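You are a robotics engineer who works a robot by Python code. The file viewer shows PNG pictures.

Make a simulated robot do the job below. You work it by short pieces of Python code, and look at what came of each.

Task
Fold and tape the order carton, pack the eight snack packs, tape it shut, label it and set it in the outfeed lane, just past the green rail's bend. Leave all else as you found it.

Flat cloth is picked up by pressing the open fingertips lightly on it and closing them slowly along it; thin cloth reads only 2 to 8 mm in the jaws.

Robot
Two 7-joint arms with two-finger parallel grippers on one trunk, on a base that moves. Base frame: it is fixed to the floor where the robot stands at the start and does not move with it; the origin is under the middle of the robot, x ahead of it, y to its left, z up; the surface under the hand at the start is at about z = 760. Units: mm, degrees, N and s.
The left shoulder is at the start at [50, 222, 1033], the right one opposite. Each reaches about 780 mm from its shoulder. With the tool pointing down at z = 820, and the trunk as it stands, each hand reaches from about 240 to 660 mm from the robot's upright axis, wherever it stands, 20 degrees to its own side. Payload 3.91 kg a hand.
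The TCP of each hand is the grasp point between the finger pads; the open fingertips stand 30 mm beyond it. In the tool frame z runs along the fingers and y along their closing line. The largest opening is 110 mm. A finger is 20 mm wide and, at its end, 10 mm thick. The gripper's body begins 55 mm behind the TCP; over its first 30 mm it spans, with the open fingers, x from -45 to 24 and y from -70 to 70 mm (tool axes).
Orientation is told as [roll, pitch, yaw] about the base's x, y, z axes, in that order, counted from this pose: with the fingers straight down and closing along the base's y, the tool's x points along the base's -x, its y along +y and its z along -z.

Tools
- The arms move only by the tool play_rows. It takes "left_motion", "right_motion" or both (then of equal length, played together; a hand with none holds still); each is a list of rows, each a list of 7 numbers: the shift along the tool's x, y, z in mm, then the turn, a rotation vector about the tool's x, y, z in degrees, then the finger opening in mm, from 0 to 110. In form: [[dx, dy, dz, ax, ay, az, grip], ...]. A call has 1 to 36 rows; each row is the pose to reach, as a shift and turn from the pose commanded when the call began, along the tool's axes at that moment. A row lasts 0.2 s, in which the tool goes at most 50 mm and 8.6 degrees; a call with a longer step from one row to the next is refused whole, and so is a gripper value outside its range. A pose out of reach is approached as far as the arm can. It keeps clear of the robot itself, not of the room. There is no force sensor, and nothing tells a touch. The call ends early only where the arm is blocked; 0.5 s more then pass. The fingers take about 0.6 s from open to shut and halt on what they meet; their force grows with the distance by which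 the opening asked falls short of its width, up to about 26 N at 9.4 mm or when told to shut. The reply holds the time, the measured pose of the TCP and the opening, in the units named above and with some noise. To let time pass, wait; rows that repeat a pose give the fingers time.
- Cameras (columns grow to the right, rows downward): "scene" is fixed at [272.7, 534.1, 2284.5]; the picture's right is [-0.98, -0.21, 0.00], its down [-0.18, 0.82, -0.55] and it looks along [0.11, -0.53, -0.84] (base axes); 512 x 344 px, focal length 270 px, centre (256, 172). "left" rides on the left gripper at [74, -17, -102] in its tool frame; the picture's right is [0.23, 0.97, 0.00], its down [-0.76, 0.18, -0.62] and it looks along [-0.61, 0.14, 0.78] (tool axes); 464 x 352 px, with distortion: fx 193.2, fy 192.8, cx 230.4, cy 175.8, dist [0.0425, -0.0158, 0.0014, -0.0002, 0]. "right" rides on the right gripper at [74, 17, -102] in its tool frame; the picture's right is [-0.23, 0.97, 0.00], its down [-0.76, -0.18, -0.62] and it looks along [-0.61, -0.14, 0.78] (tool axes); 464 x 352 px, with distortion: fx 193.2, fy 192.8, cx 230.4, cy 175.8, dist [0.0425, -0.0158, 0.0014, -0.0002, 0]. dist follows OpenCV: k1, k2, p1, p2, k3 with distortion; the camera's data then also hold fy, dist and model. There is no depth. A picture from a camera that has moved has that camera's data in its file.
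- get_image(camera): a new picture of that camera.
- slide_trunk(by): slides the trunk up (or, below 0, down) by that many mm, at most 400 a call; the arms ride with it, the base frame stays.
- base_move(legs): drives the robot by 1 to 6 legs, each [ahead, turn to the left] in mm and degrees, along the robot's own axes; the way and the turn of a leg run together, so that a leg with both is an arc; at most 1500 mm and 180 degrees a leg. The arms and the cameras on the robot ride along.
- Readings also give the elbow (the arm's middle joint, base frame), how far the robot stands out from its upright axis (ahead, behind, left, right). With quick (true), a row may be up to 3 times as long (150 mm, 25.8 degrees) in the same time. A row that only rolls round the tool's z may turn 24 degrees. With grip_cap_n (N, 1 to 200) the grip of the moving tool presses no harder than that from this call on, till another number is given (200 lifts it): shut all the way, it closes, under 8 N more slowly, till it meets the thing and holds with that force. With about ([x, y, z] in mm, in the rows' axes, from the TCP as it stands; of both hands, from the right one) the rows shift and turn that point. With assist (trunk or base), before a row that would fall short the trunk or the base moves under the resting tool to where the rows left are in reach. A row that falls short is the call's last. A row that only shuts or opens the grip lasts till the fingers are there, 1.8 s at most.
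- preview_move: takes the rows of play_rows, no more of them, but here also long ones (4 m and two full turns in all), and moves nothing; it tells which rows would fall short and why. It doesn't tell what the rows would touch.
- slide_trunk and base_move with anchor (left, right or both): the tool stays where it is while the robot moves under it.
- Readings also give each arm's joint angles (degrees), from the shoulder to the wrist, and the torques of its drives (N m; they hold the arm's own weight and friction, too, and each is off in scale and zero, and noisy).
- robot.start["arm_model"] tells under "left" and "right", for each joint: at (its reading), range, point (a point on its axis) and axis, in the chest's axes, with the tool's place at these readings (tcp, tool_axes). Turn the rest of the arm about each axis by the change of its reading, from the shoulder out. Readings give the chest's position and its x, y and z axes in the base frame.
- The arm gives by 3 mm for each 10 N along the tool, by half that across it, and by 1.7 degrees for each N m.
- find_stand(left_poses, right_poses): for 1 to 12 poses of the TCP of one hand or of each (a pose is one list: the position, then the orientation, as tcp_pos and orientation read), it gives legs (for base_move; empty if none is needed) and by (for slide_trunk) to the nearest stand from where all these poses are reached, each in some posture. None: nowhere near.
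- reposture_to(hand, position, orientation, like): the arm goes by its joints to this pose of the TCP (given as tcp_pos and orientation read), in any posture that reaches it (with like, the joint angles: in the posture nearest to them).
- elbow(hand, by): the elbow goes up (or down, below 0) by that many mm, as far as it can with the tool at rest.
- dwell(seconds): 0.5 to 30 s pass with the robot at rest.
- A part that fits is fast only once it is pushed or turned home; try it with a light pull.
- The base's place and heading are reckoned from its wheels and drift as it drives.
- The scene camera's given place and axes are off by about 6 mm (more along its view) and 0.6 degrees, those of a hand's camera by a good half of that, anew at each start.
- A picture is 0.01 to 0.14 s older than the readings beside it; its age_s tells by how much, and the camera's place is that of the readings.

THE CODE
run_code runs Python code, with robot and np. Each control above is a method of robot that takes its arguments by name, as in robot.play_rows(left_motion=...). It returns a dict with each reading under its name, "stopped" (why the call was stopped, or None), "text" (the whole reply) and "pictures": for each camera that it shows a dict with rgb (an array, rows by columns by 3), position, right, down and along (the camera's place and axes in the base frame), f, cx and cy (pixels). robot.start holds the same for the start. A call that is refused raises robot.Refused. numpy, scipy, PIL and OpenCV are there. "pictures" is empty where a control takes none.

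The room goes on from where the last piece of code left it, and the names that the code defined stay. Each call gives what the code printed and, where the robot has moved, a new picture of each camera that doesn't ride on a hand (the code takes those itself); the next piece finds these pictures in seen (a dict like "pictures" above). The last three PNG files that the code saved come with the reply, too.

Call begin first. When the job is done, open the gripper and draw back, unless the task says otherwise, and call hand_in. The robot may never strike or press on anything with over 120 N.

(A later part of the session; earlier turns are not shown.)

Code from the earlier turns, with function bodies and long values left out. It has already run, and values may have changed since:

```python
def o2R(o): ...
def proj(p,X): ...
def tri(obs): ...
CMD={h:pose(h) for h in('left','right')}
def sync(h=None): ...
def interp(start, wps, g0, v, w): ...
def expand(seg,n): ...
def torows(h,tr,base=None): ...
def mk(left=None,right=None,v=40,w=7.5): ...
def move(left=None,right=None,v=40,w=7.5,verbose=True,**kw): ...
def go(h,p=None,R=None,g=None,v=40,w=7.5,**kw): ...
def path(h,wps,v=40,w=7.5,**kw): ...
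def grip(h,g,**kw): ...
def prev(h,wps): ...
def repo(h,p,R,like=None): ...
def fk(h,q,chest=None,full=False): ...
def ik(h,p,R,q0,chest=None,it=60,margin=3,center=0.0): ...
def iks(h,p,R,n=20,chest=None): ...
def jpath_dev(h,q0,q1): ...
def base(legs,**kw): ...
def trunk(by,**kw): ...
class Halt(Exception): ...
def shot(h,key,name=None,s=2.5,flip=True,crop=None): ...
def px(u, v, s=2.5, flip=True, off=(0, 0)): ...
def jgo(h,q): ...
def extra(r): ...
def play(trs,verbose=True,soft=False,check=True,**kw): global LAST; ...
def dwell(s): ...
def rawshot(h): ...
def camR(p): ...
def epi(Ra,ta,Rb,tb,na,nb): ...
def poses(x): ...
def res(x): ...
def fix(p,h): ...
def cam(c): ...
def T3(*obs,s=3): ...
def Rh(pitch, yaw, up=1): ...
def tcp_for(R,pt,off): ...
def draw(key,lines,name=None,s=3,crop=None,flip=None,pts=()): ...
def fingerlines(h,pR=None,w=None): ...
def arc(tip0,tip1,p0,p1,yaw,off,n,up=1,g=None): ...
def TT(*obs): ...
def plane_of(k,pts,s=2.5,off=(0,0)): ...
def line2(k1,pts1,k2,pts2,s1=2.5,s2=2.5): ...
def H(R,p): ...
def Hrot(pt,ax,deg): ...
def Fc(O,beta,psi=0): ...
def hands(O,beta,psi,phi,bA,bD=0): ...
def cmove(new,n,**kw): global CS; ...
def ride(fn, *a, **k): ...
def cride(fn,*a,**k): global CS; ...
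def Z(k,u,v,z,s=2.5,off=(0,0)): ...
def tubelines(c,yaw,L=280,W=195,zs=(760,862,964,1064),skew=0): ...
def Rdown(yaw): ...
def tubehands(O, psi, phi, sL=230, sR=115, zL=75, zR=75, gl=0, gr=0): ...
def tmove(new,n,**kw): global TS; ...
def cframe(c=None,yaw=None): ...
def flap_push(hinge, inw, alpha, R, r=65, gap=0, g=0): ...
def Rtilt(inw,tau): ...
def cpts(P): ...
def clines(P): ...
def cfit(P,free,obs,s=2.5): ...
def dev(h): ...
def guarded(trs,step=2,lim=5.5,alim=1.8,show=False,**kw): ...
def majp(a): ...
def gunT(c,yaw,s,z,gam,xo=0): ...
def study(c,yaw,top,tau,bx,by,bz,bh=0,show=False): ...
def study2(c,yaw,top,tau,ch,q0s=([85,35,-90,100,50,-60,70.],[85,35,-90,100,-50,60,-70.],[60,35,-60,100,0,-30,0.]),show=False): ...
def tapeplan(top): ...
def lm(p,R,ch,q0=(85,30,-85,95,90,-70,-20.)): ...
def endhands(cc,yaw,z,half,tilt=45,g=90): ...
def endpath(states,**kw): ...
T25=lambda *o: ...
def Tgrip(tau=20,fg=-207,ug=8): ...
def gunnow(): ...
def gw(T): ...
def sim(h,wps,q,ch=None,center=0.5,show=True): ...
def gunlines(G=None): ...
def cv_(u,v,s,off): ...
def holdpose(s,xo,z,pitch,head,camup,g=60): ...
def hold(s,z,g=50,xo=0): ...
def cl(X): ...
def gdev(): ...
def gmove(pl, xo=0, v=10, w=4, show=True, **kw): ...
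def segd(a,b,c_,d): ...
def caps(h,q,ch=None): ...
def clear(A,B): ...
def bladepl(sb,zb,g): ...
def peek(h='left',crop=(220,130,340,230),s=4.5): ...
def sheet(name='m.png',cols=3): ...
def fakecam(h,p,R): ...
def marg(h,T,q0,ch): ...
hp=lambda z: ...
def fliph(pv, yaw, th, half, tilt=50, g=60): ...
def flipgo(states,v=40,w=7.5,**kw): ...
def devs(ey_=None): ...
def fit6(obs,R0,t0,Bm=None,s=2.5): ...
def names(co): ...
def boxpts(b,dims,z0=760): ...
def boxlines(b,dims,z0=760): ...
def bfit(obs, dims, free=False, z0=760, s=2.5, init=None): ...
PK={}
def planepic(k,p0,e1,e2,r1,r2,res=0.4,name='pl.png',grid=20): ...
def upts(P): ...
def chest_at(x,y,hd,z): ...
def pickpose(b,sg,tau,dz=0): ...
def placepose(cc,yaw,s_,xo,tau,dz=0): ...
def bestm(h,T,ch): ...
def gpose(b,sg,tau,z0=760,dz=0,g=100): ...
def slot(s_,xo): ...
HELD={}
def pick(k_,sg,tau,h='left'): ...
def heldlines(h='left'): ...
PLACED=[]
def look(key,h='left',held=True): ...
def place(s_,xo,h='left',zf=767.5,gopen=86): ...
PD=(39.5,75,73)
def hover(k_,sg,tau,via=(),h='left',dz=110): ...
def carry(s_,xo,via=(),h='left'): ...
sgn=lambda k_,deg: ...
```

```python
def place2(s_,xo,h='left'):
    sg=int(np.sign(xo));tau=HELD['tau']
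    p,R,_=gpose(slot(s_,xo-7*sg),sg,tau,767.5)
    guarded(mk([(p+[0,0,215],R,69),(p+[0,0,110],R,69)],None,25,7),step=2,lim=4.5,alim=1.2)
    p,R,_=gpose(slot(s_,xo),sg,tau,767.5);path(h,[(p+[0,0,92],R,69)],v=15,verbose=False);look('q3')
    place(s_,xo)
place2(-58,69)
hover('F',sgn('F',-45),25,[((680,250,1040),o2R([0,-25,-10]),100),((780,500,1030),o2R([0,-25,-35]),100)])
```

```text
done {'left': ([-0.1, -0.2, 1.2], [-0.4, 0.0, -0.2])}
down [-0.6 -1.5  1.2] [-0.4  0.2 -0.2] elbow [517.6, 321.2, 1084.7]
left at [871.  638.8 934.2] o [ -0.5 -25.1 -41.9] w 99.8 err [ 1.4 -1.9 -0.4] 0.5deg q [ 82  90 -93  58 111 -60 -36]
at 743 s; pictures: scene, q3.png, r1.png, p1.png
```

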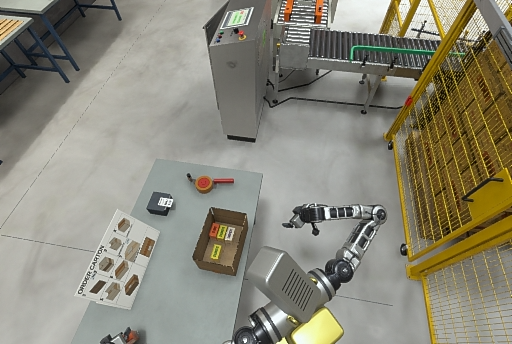

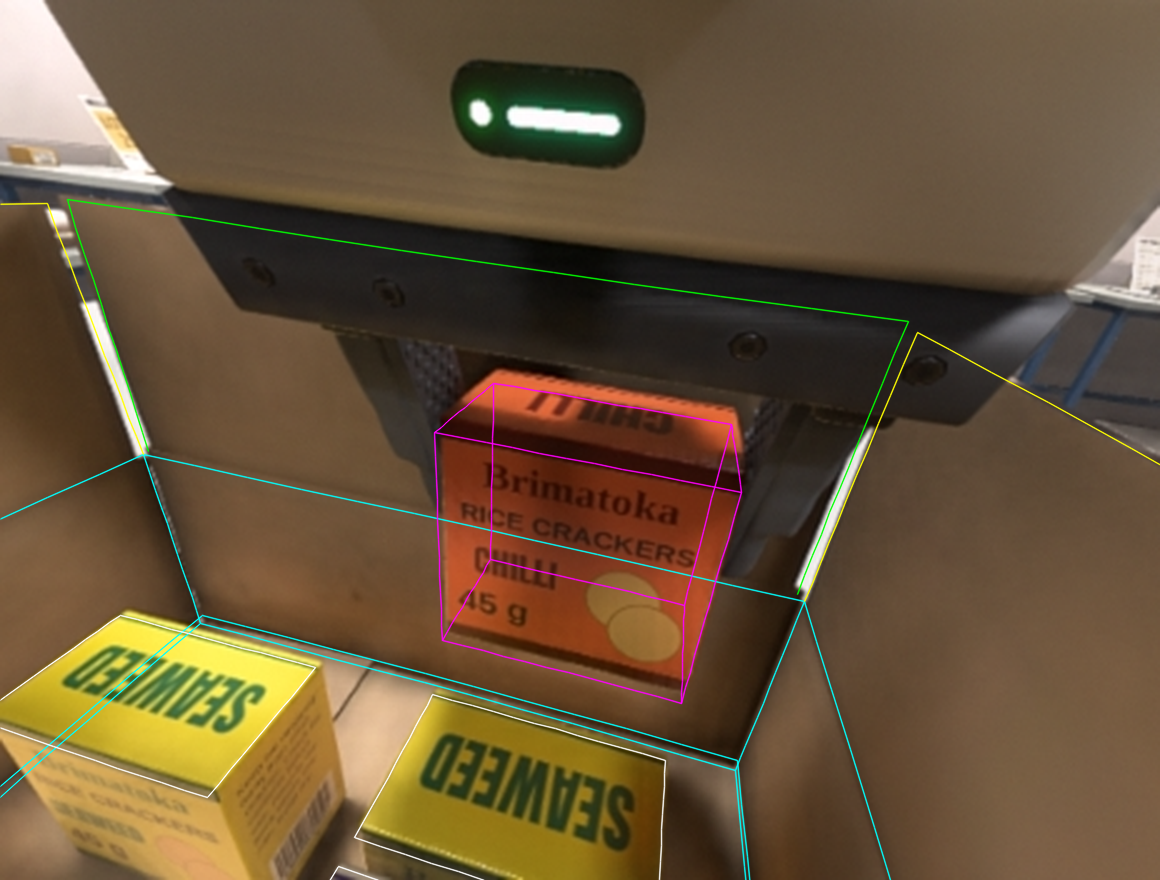

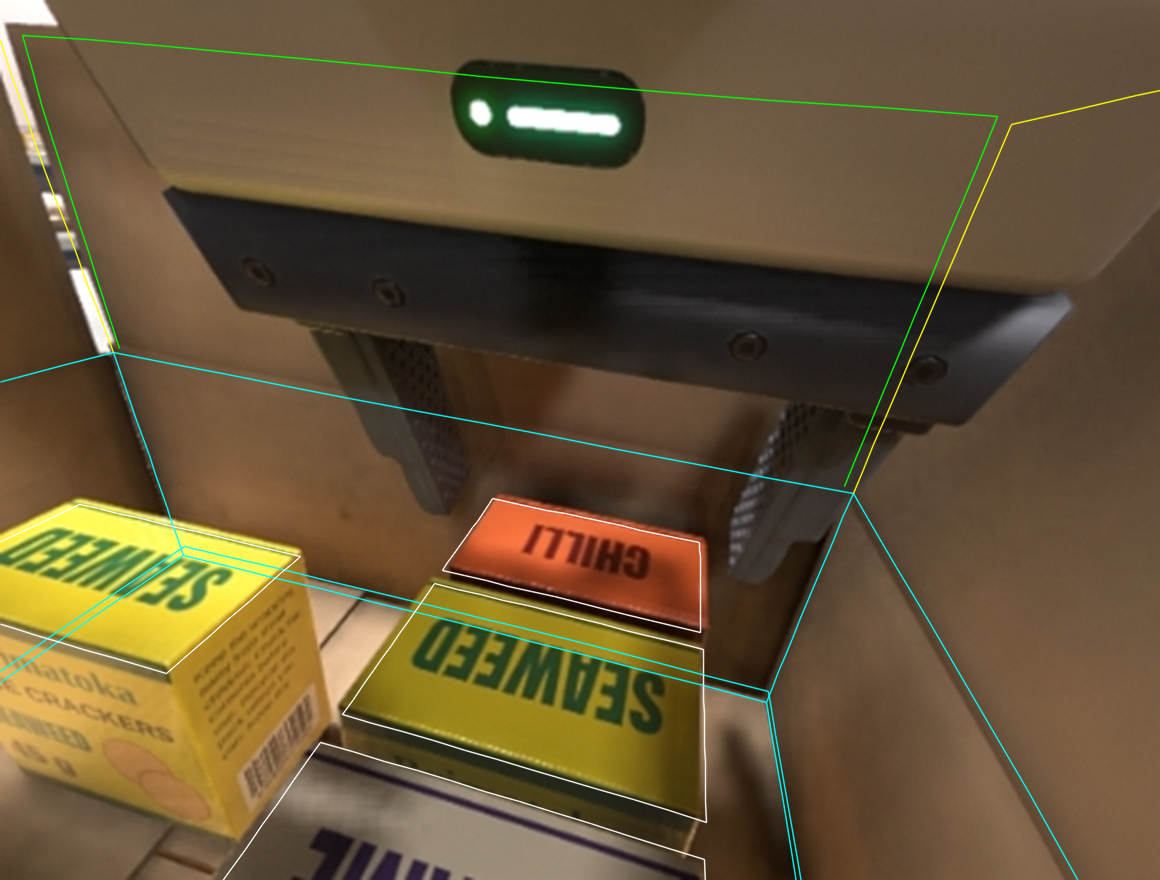

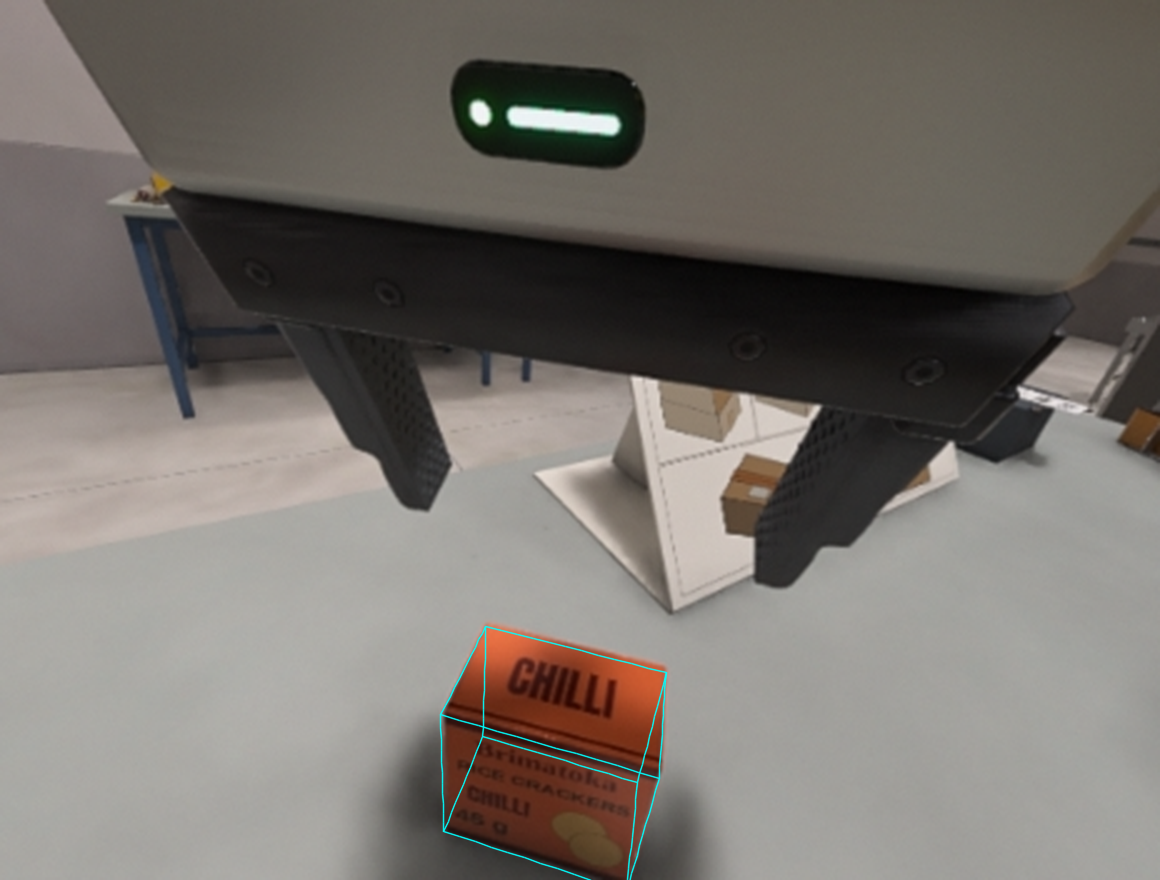

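```python
PK['F']=bfit([('p1','t',487,623),('p1','t',667,668),('p1','t',661,773),('p1','t',441,711),('p1','b',444,830)],PD)
pick('F',sgn('F',-45),25)
carry(-58,-62,[((780,500,1040),o2R([0,-25,-70]),69),((600,250,1050),o2R([0,-25,-140]),69)])
place2(-58,-68.5)
hover('H',sgn('H',49),25,[((600,250,1040),o2R([0,-22,-120]),100),((740,520,1030),o2R([0,-25,-20]),100)])
```

```text
[875.2 635.5 -41.6] res [0.4 0.5 0.4 0.5 0.5]
width 74.6 74.6 (array([ 0.8, -1.3, -0.8]), array([0.1, 0.1, 0.1]))
left at [ 505.3   42.8 1051.2] o [  0.6 -25.2 179.7] w 74.6 err [ 0.1 -1.2  1.6] 0.6deg q [  96    5  -84   44  115 -101  -93]
done {'left': ([-0.3, -2.3, 1.4], [-0.4, -0.1, -0.1])}
down [ 0.6 -1.1  1.6] [-0.2  0.  -0. ] elbow [508.3, 318.2, 1065.4]
left at [816.  767.8 933.3] o [ -0.1 -24.6  48.7] w 99.8 err [-1.8 -1.4 -1.3] 0.4deg q [ 88 102 -94  74  69 -74  69]
at 773 s; pictures: scene, q3.png, r1.png, p1.png
```

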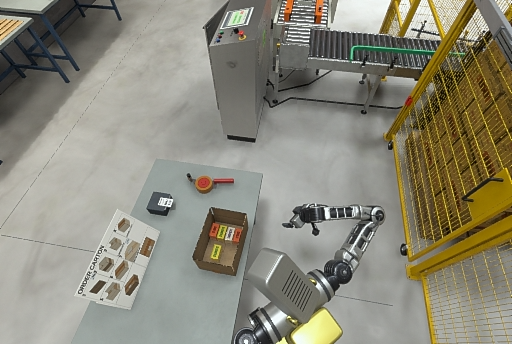

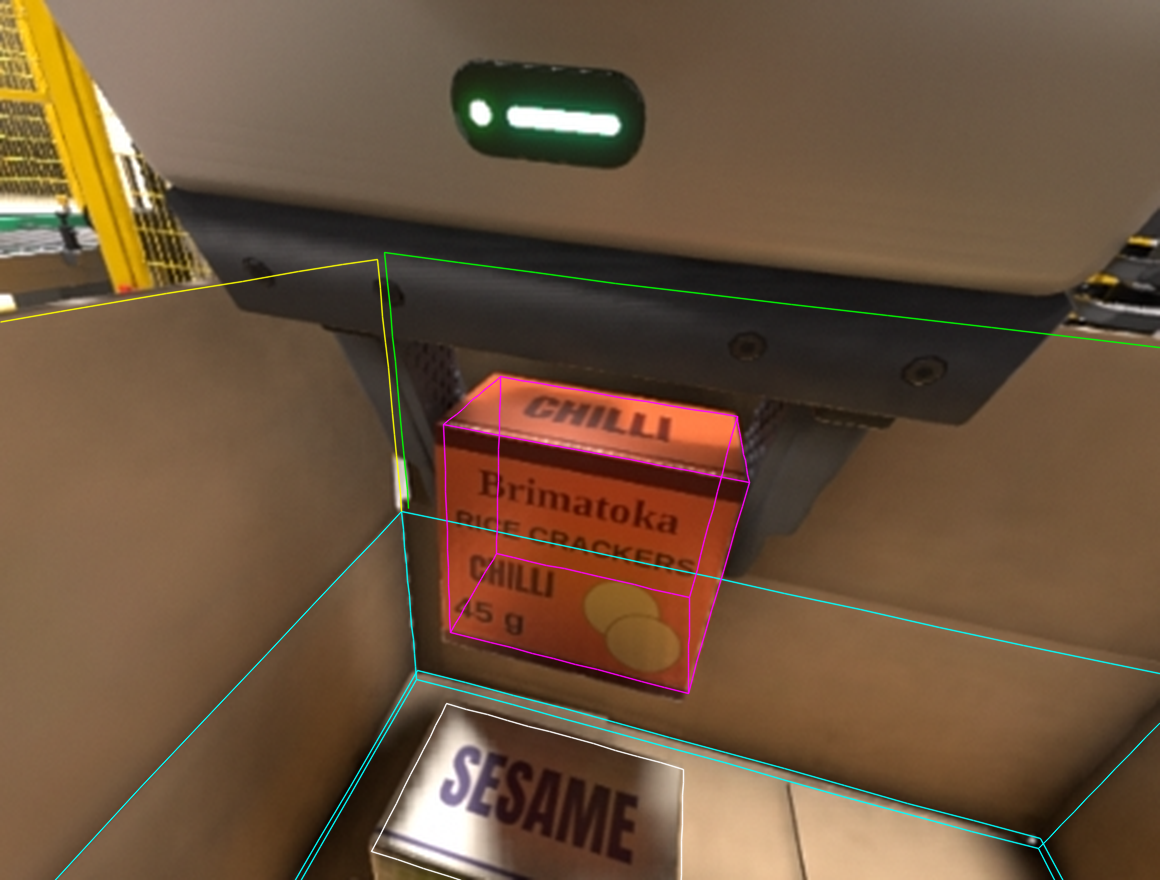

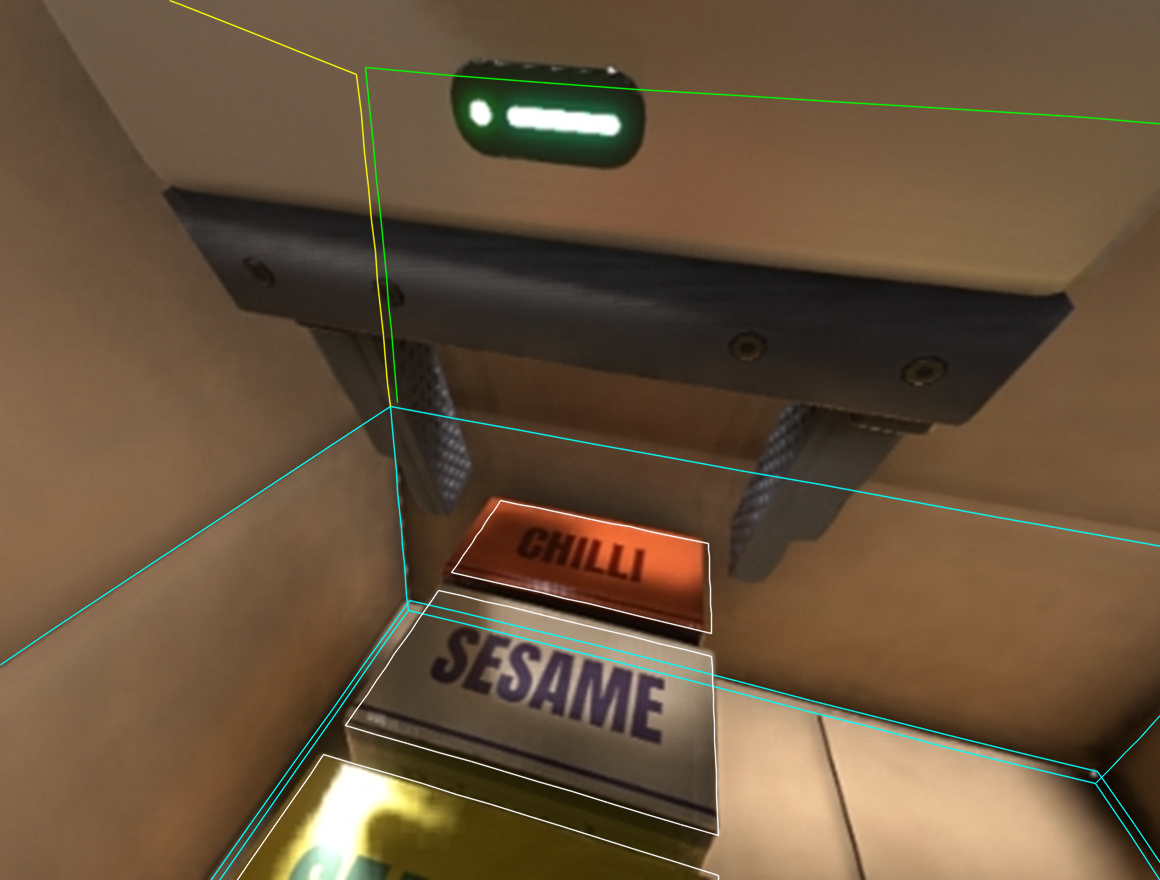

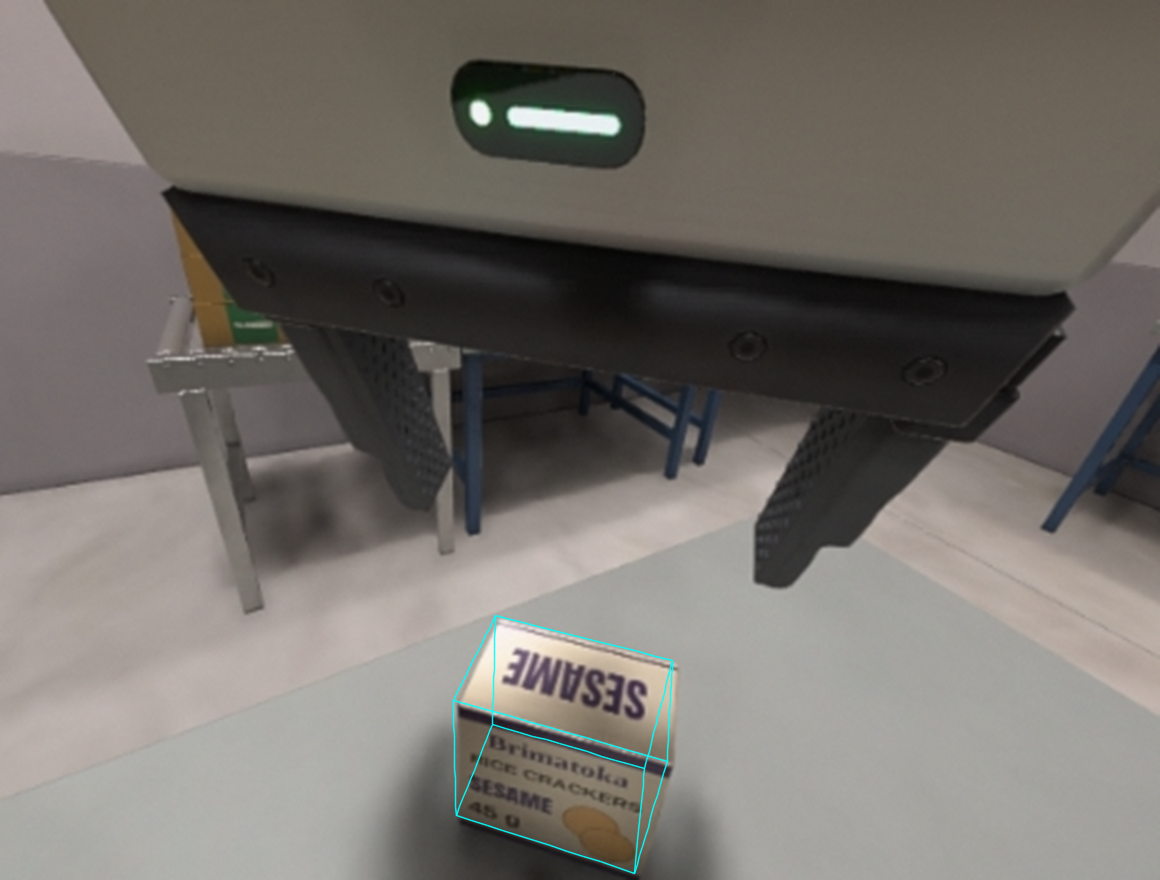

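```python
PK['H']=bfit([('p1','t',499,618),('p1','t',678,664),('p1','t',673,765),('p1','t',458,703),('p1','b',459,821),('p1','b',638,876)],PD)
pick('H',sgn('H',49),25)
carry(57,63,[((740,560,1040),o2R([0,-25,25]),69)])
place2(57,69.5)
hover('G',sgn('G',-71),25,[((680,450,1040),o2R([0,-22,-40]),100)])
```

```text
[823.  771.9  48.8] res [0.  0.4 0.1 0.4 0.7 0.6]
width 74.8 74.8 (array([ 0.1, -3.4, -0.9]), array([-0.4,  0.2, -0.1]))
left at [ 617.4  159.  1050.2] o [ -0.4 -25.1   0.3] w 74.8 err [-0.2  0.1  0.6] 0.4deg q [ 101   30  -89   92   75 -102  101]
done {'left': ([-1.1, -1.9, 0.3], [-0.5, -0.0, 0.1])}
down [-0.8 -0.4 -0.2] [-0.3 -0.   0.1] elbow [592.4, 428.3, 1085.4]
left at [738.5 683.1 933.6] o [ -0.1 -25.3 -71.2] w 99.9 err [ 0.8 -1.8 -1. ] 0.3deg q [ 104  115 -101   82  106  -78  -62]
at 799 s; pictures: scene, q3.png, r1.png, p1.png
```

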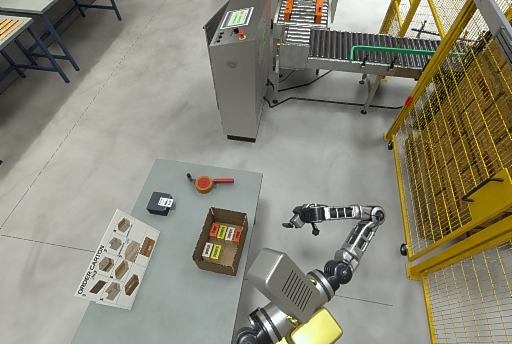

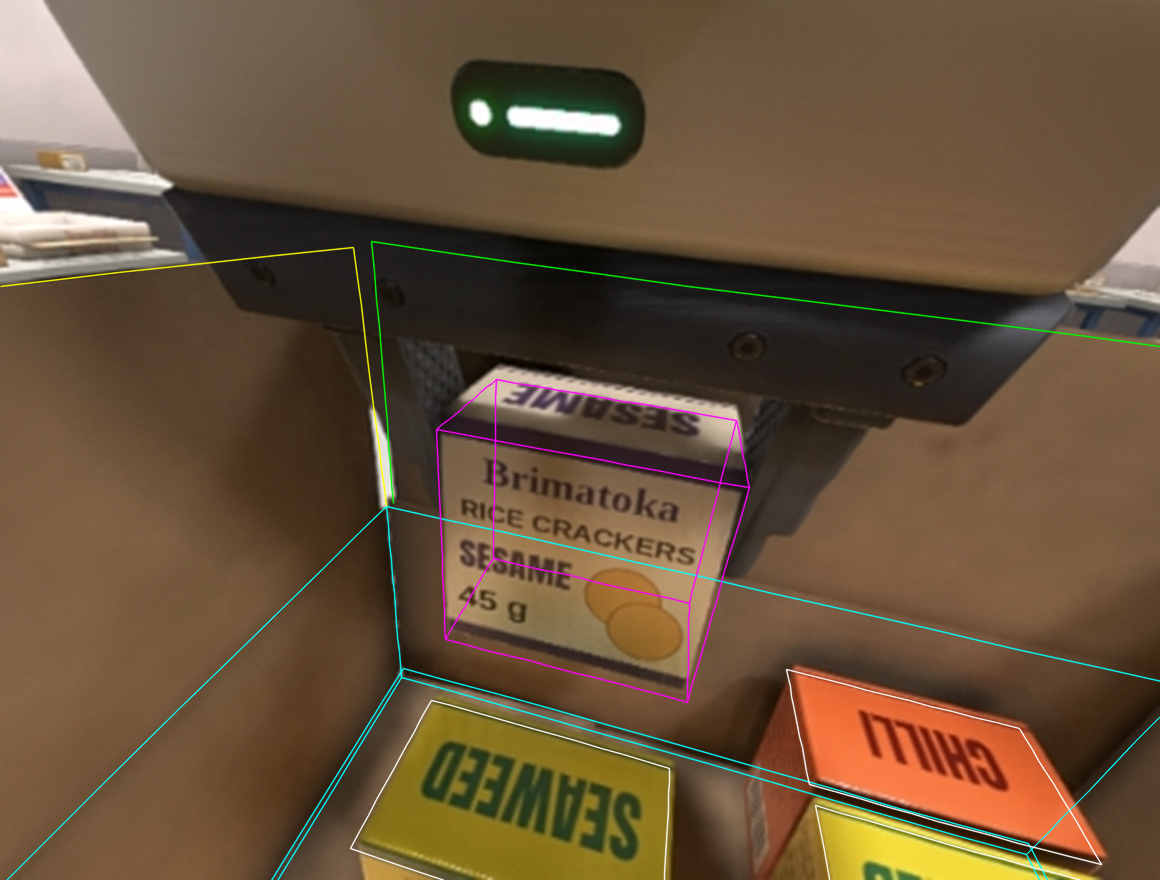

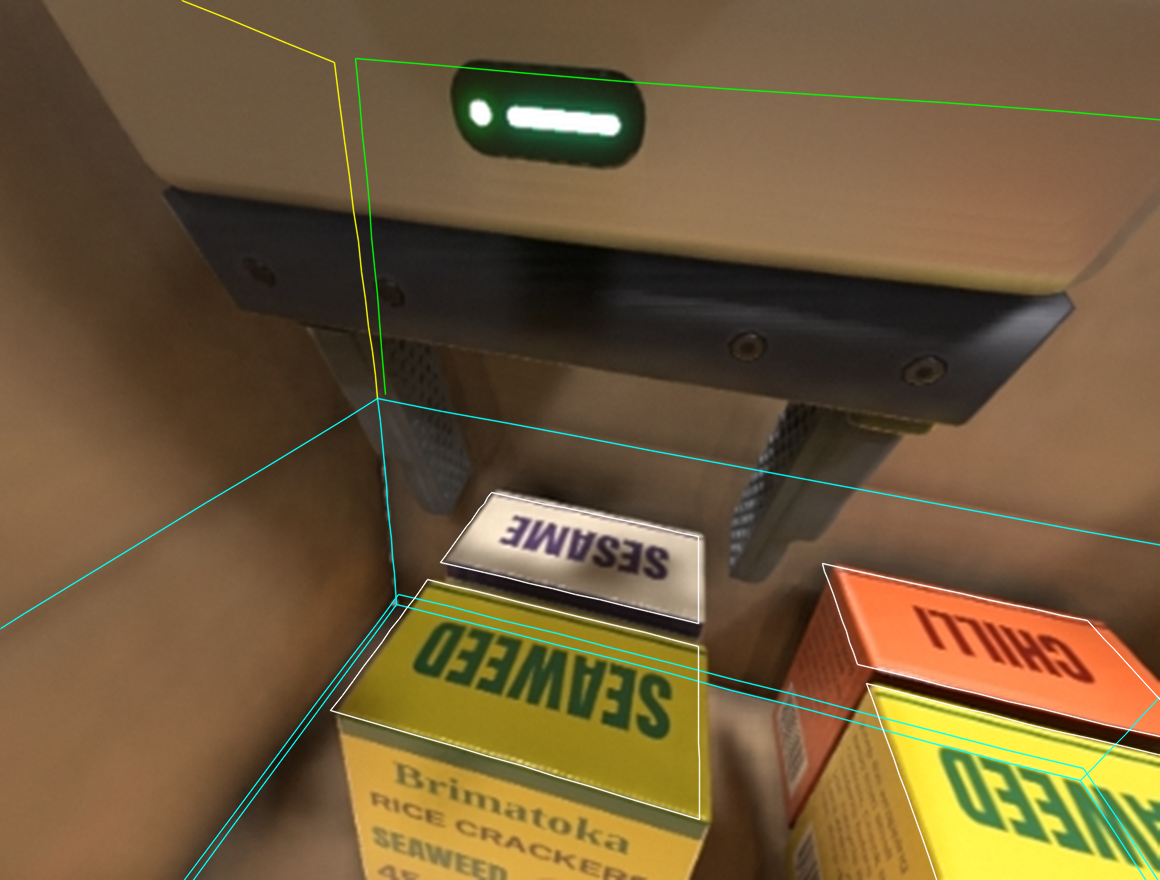

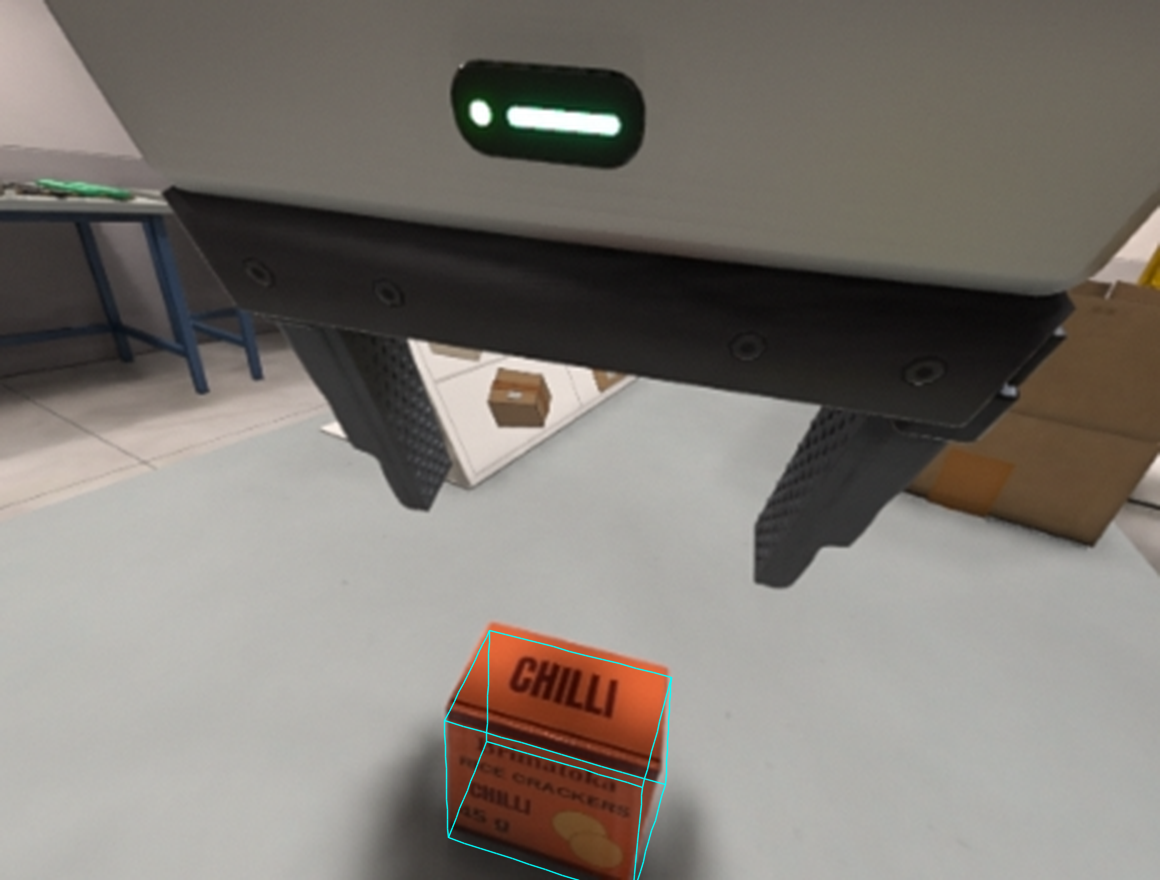

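```python
PK['G']=bfit([('p1','t',491,622),('p1','t',669,666),('p1','t',664,769),('p1','t',446,710),('p1','b',448,829)],PD)
pick('G',sgn('G',-71),25)
carry(57,-62,[((690,520,1040),o2R([0,-25,-100]),69),((580,320,1050),o2R([0,-25,-150]),69)])
place2(57,-69)
p,R,g=gpose(PK['D'],1,4,dz=110)
path('left',[((580,320,1040),o2R([0,-15,-120]),100),((650,560,960),o2R([0,-8,-30]),100),(p,R,g)])
shot('left','p1');draw('p1',boxlines(PK['D'],PD),'p1.png',s=2.5);
```

```text
[741.9 675.5 -70.5] res [0.6 0.4 0.2 0.4 0.8]
width 74.5 74.5 (array([-0.1, -1.2, -1.5]), array([-0.3, -0. , -0.2]))
left at [ 504.7  159.1 1051.6] o [  0.  -25.1 179.8] w 74.5 err [-0.6  0.1  2. ] 0.2deg q [101  31 -90  83 124 -94 -82]
done {'left': ([0.2, -1.8, 0.8], [-0.1, 0.1, 0.0])}
down [-0.6 -1.   0.5] [-0.1  0.1  0. ] elbow [591.2, 433.6, 1083.0]
left at [552.3 800.6 933.7] o [-0.3 -3.7 37.5] w 100.3 err [ 0.2 -1.8 -2.3] 0.4deg q [ 55 147 -94 113 108 -55  42]
at 827 s; pictures: scene, q3.png, r1.png, p1.png
```

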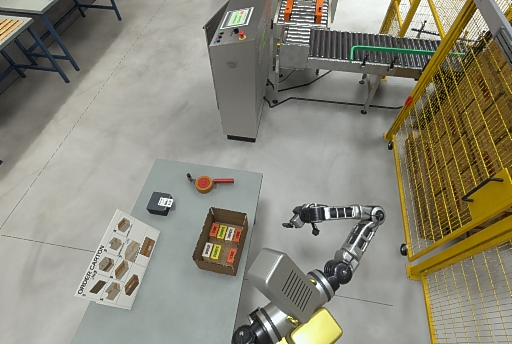

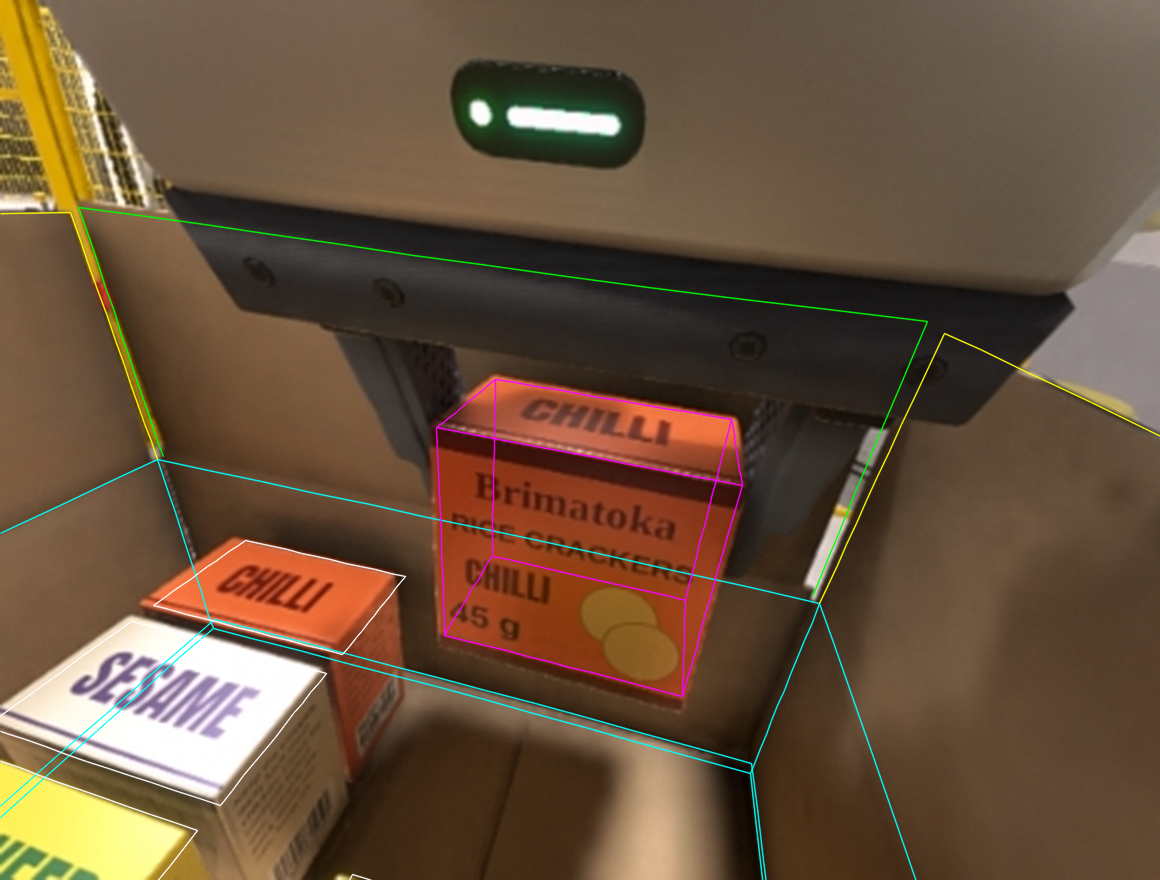

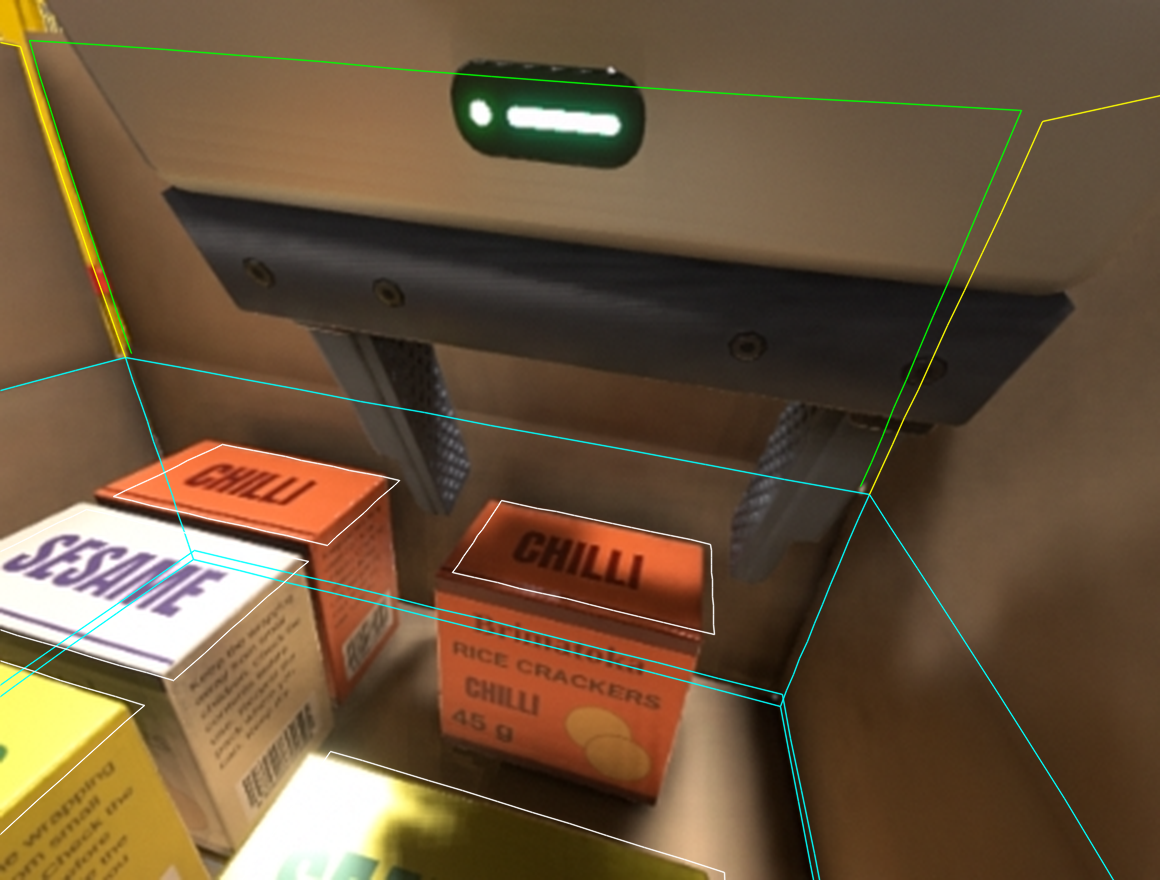

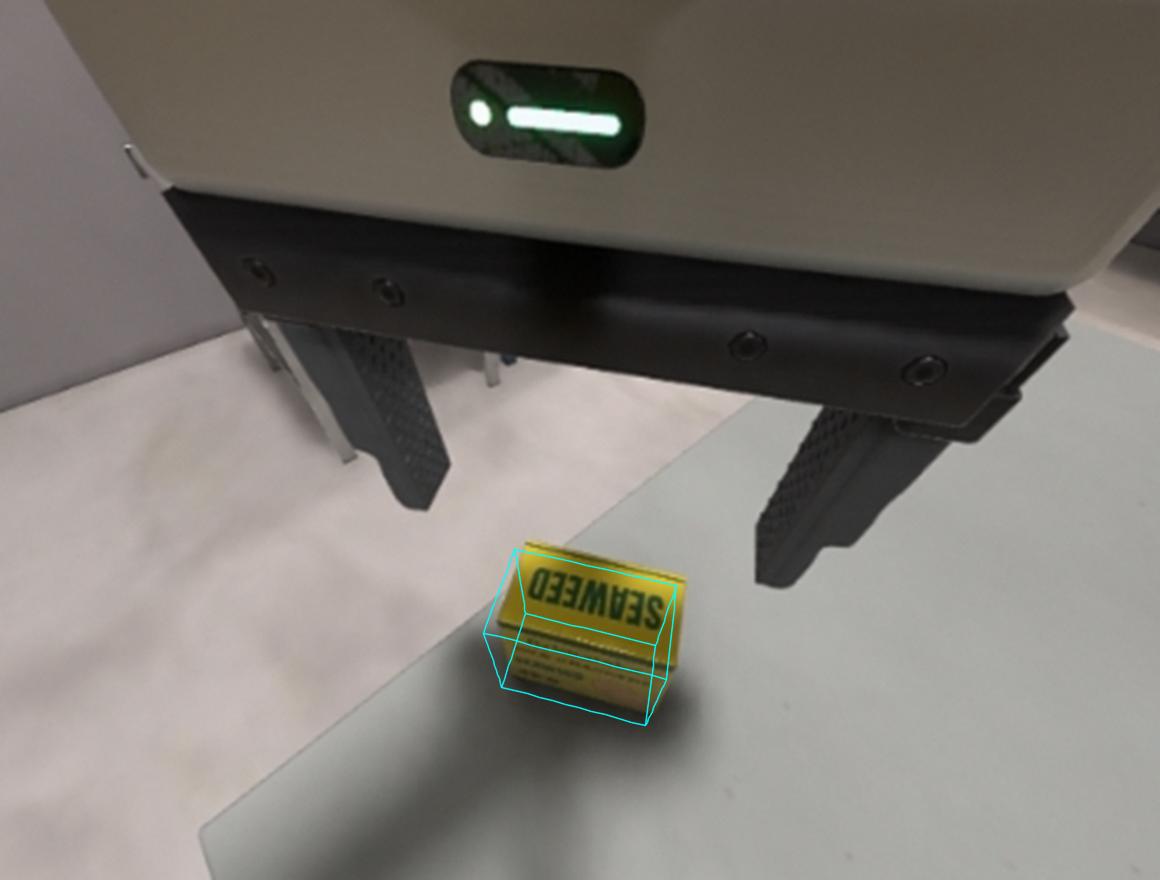

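```python
PK['D']=bfit([('p1','t',528,540),('p1','t',687,578),('p1','t',677,667),('p1','t',497,624),('p1','b',513,677),('p1','b',653,717)],PD)
pick('D',1,4)
carry(56,-22.5,[((650,560,970),o2R([0,-4,-30]),69),((620,420,1045),o2R([0,-4,-100]),69)])
p,R,_=gpose(slot(56,-22.5),-1,4,767.5)
guarded(mk([(p+[0,0,90],R,69)],None,25,7),step=2,lim=4.5,alim=1.2);look('q3')
```

```text
[559.5 802.9  37.2] res [0.5 0.3 0.6 0.8 0.3 0.5]
width 74.8 74.8 (array([-0.8, -0.9, -0.9]), array([-0.5,  0.3, -0.3]))
left at [ 539.1  158.4 1051.4] o [  0.3  -4.2 180.1] w 74.8 err [-0.4  0.4  0.4] 0.4deg q [  97   30  -80   87  100 -102  -77]
done {'left': ([0.2, -0.2, 0.5], [-0.0, 0.2, 0.2])}
at 842 s; pictures: scene, q2.png, q3.png
```

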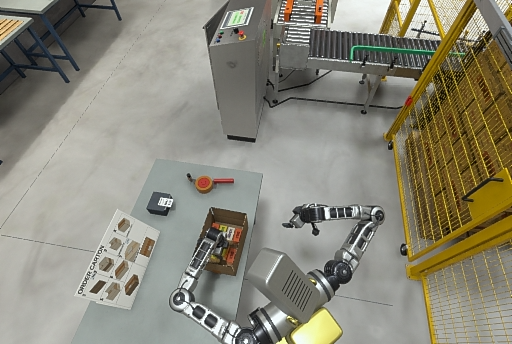

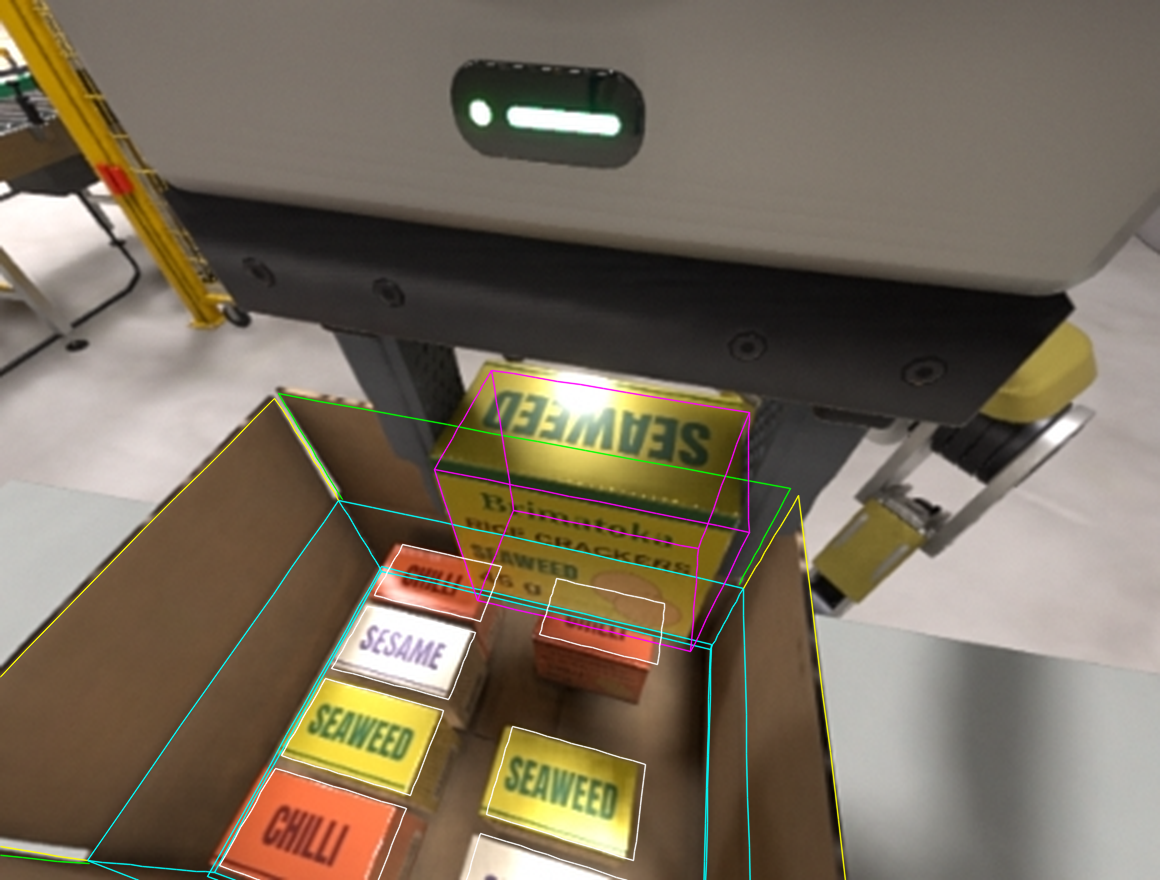

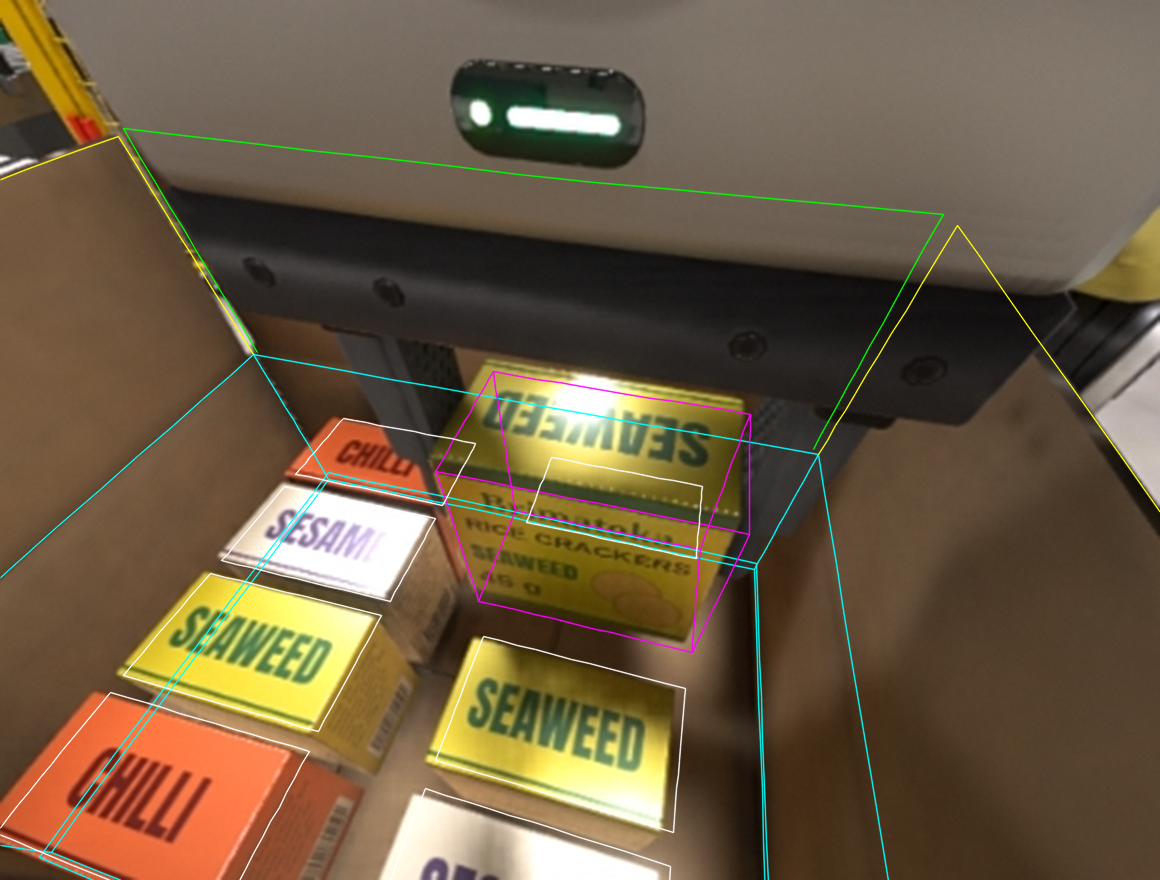

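```python
bh=bfit([('q3','t',487,360),('q3','t',745,398),('q3','t',738,515),('q3','t',431,455),('q3','b',477,592),('q3','b',686,641)],PD,z0=857.5)
bA=bfit([('q3','t',477,636),('q3','t',675,689),('q3','t',662,830),('q3','t',426,762)],PD,z0=767.5)
bG=bfit([('r1','t',490,499),('r1','t',704,543),('r1','t',703,642),('r1','t',437,573)],PD,z0=767.5)
bA2=Z('r1',315,752,840.5)
print(cl([*bh[:2],0]),cl([*bA[:2],0]),cl([*bG[:2],0]),cl(bA2))
```

```text
[534.2 155.3   0.4] res [1.2 2.2 0.2 1.4 1.1 1.3]
[584.2 156.1   0.1] res [1.1 0.5 0.7 0.7]
[494.8 156.1  -0.7] res [0.8 1.5 1.1 0.3]
[ 53.3 -26.8   0. ] [54.2 23.3  0. ] [ 54.  -66.1   0. ] [ 17.3   3.9 840.5]
at 842 s; pictures: none, as the robot has not moved
```

```python
p,R,_=gpose(slot(57,-17.5),-1,4,767.5);path('left',[(p+[0,0,88],R,69),(p+[0,0,88],R,69)],v=5,verbose=False)
guarded(mk([(p+[0,0,60],R,69)],None,4,7),step=2,lim=3.5,alim=1.0,show=True)
place(57,-17.5);PLACED[-1]=(54,-21.5)
path('left',[((580,120,1045),None,86)]);look('r2',held=False)
```

```text
0 {'left': ([0.5, -1.0, 0.9], [-0.0, 0.2, 0.2])}
2 {'left': ([0.9, -0.8, 1.6], [-0.0, 0.2, 0.2])}
4 {'left': ([2.0, -1.8, 0.7], [-0.0, 0.2, 0.2])}
6 {'left': ([0.2, -1.6, 1.9], [-0.0, 0.2, 0.2])}
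done {'left': ([0.2, -1.6, 1.9], [-0.0, 0.2, 0.2])}
down [ 0.4 -1.2  0.4] [-0.1  0.2 -0. ] elbow [592.3, 440.4, 1073.3]
left at [ 580.5  119.6 1045.2] o [  0.   -4.4 180. ] w 85.8 err [ 0.5 -0.4  0.2] 0.4deg q [  97   22  -81   69   96 -103  -88]
at 854 s; pictures: scene, r1.png, r2.png
```

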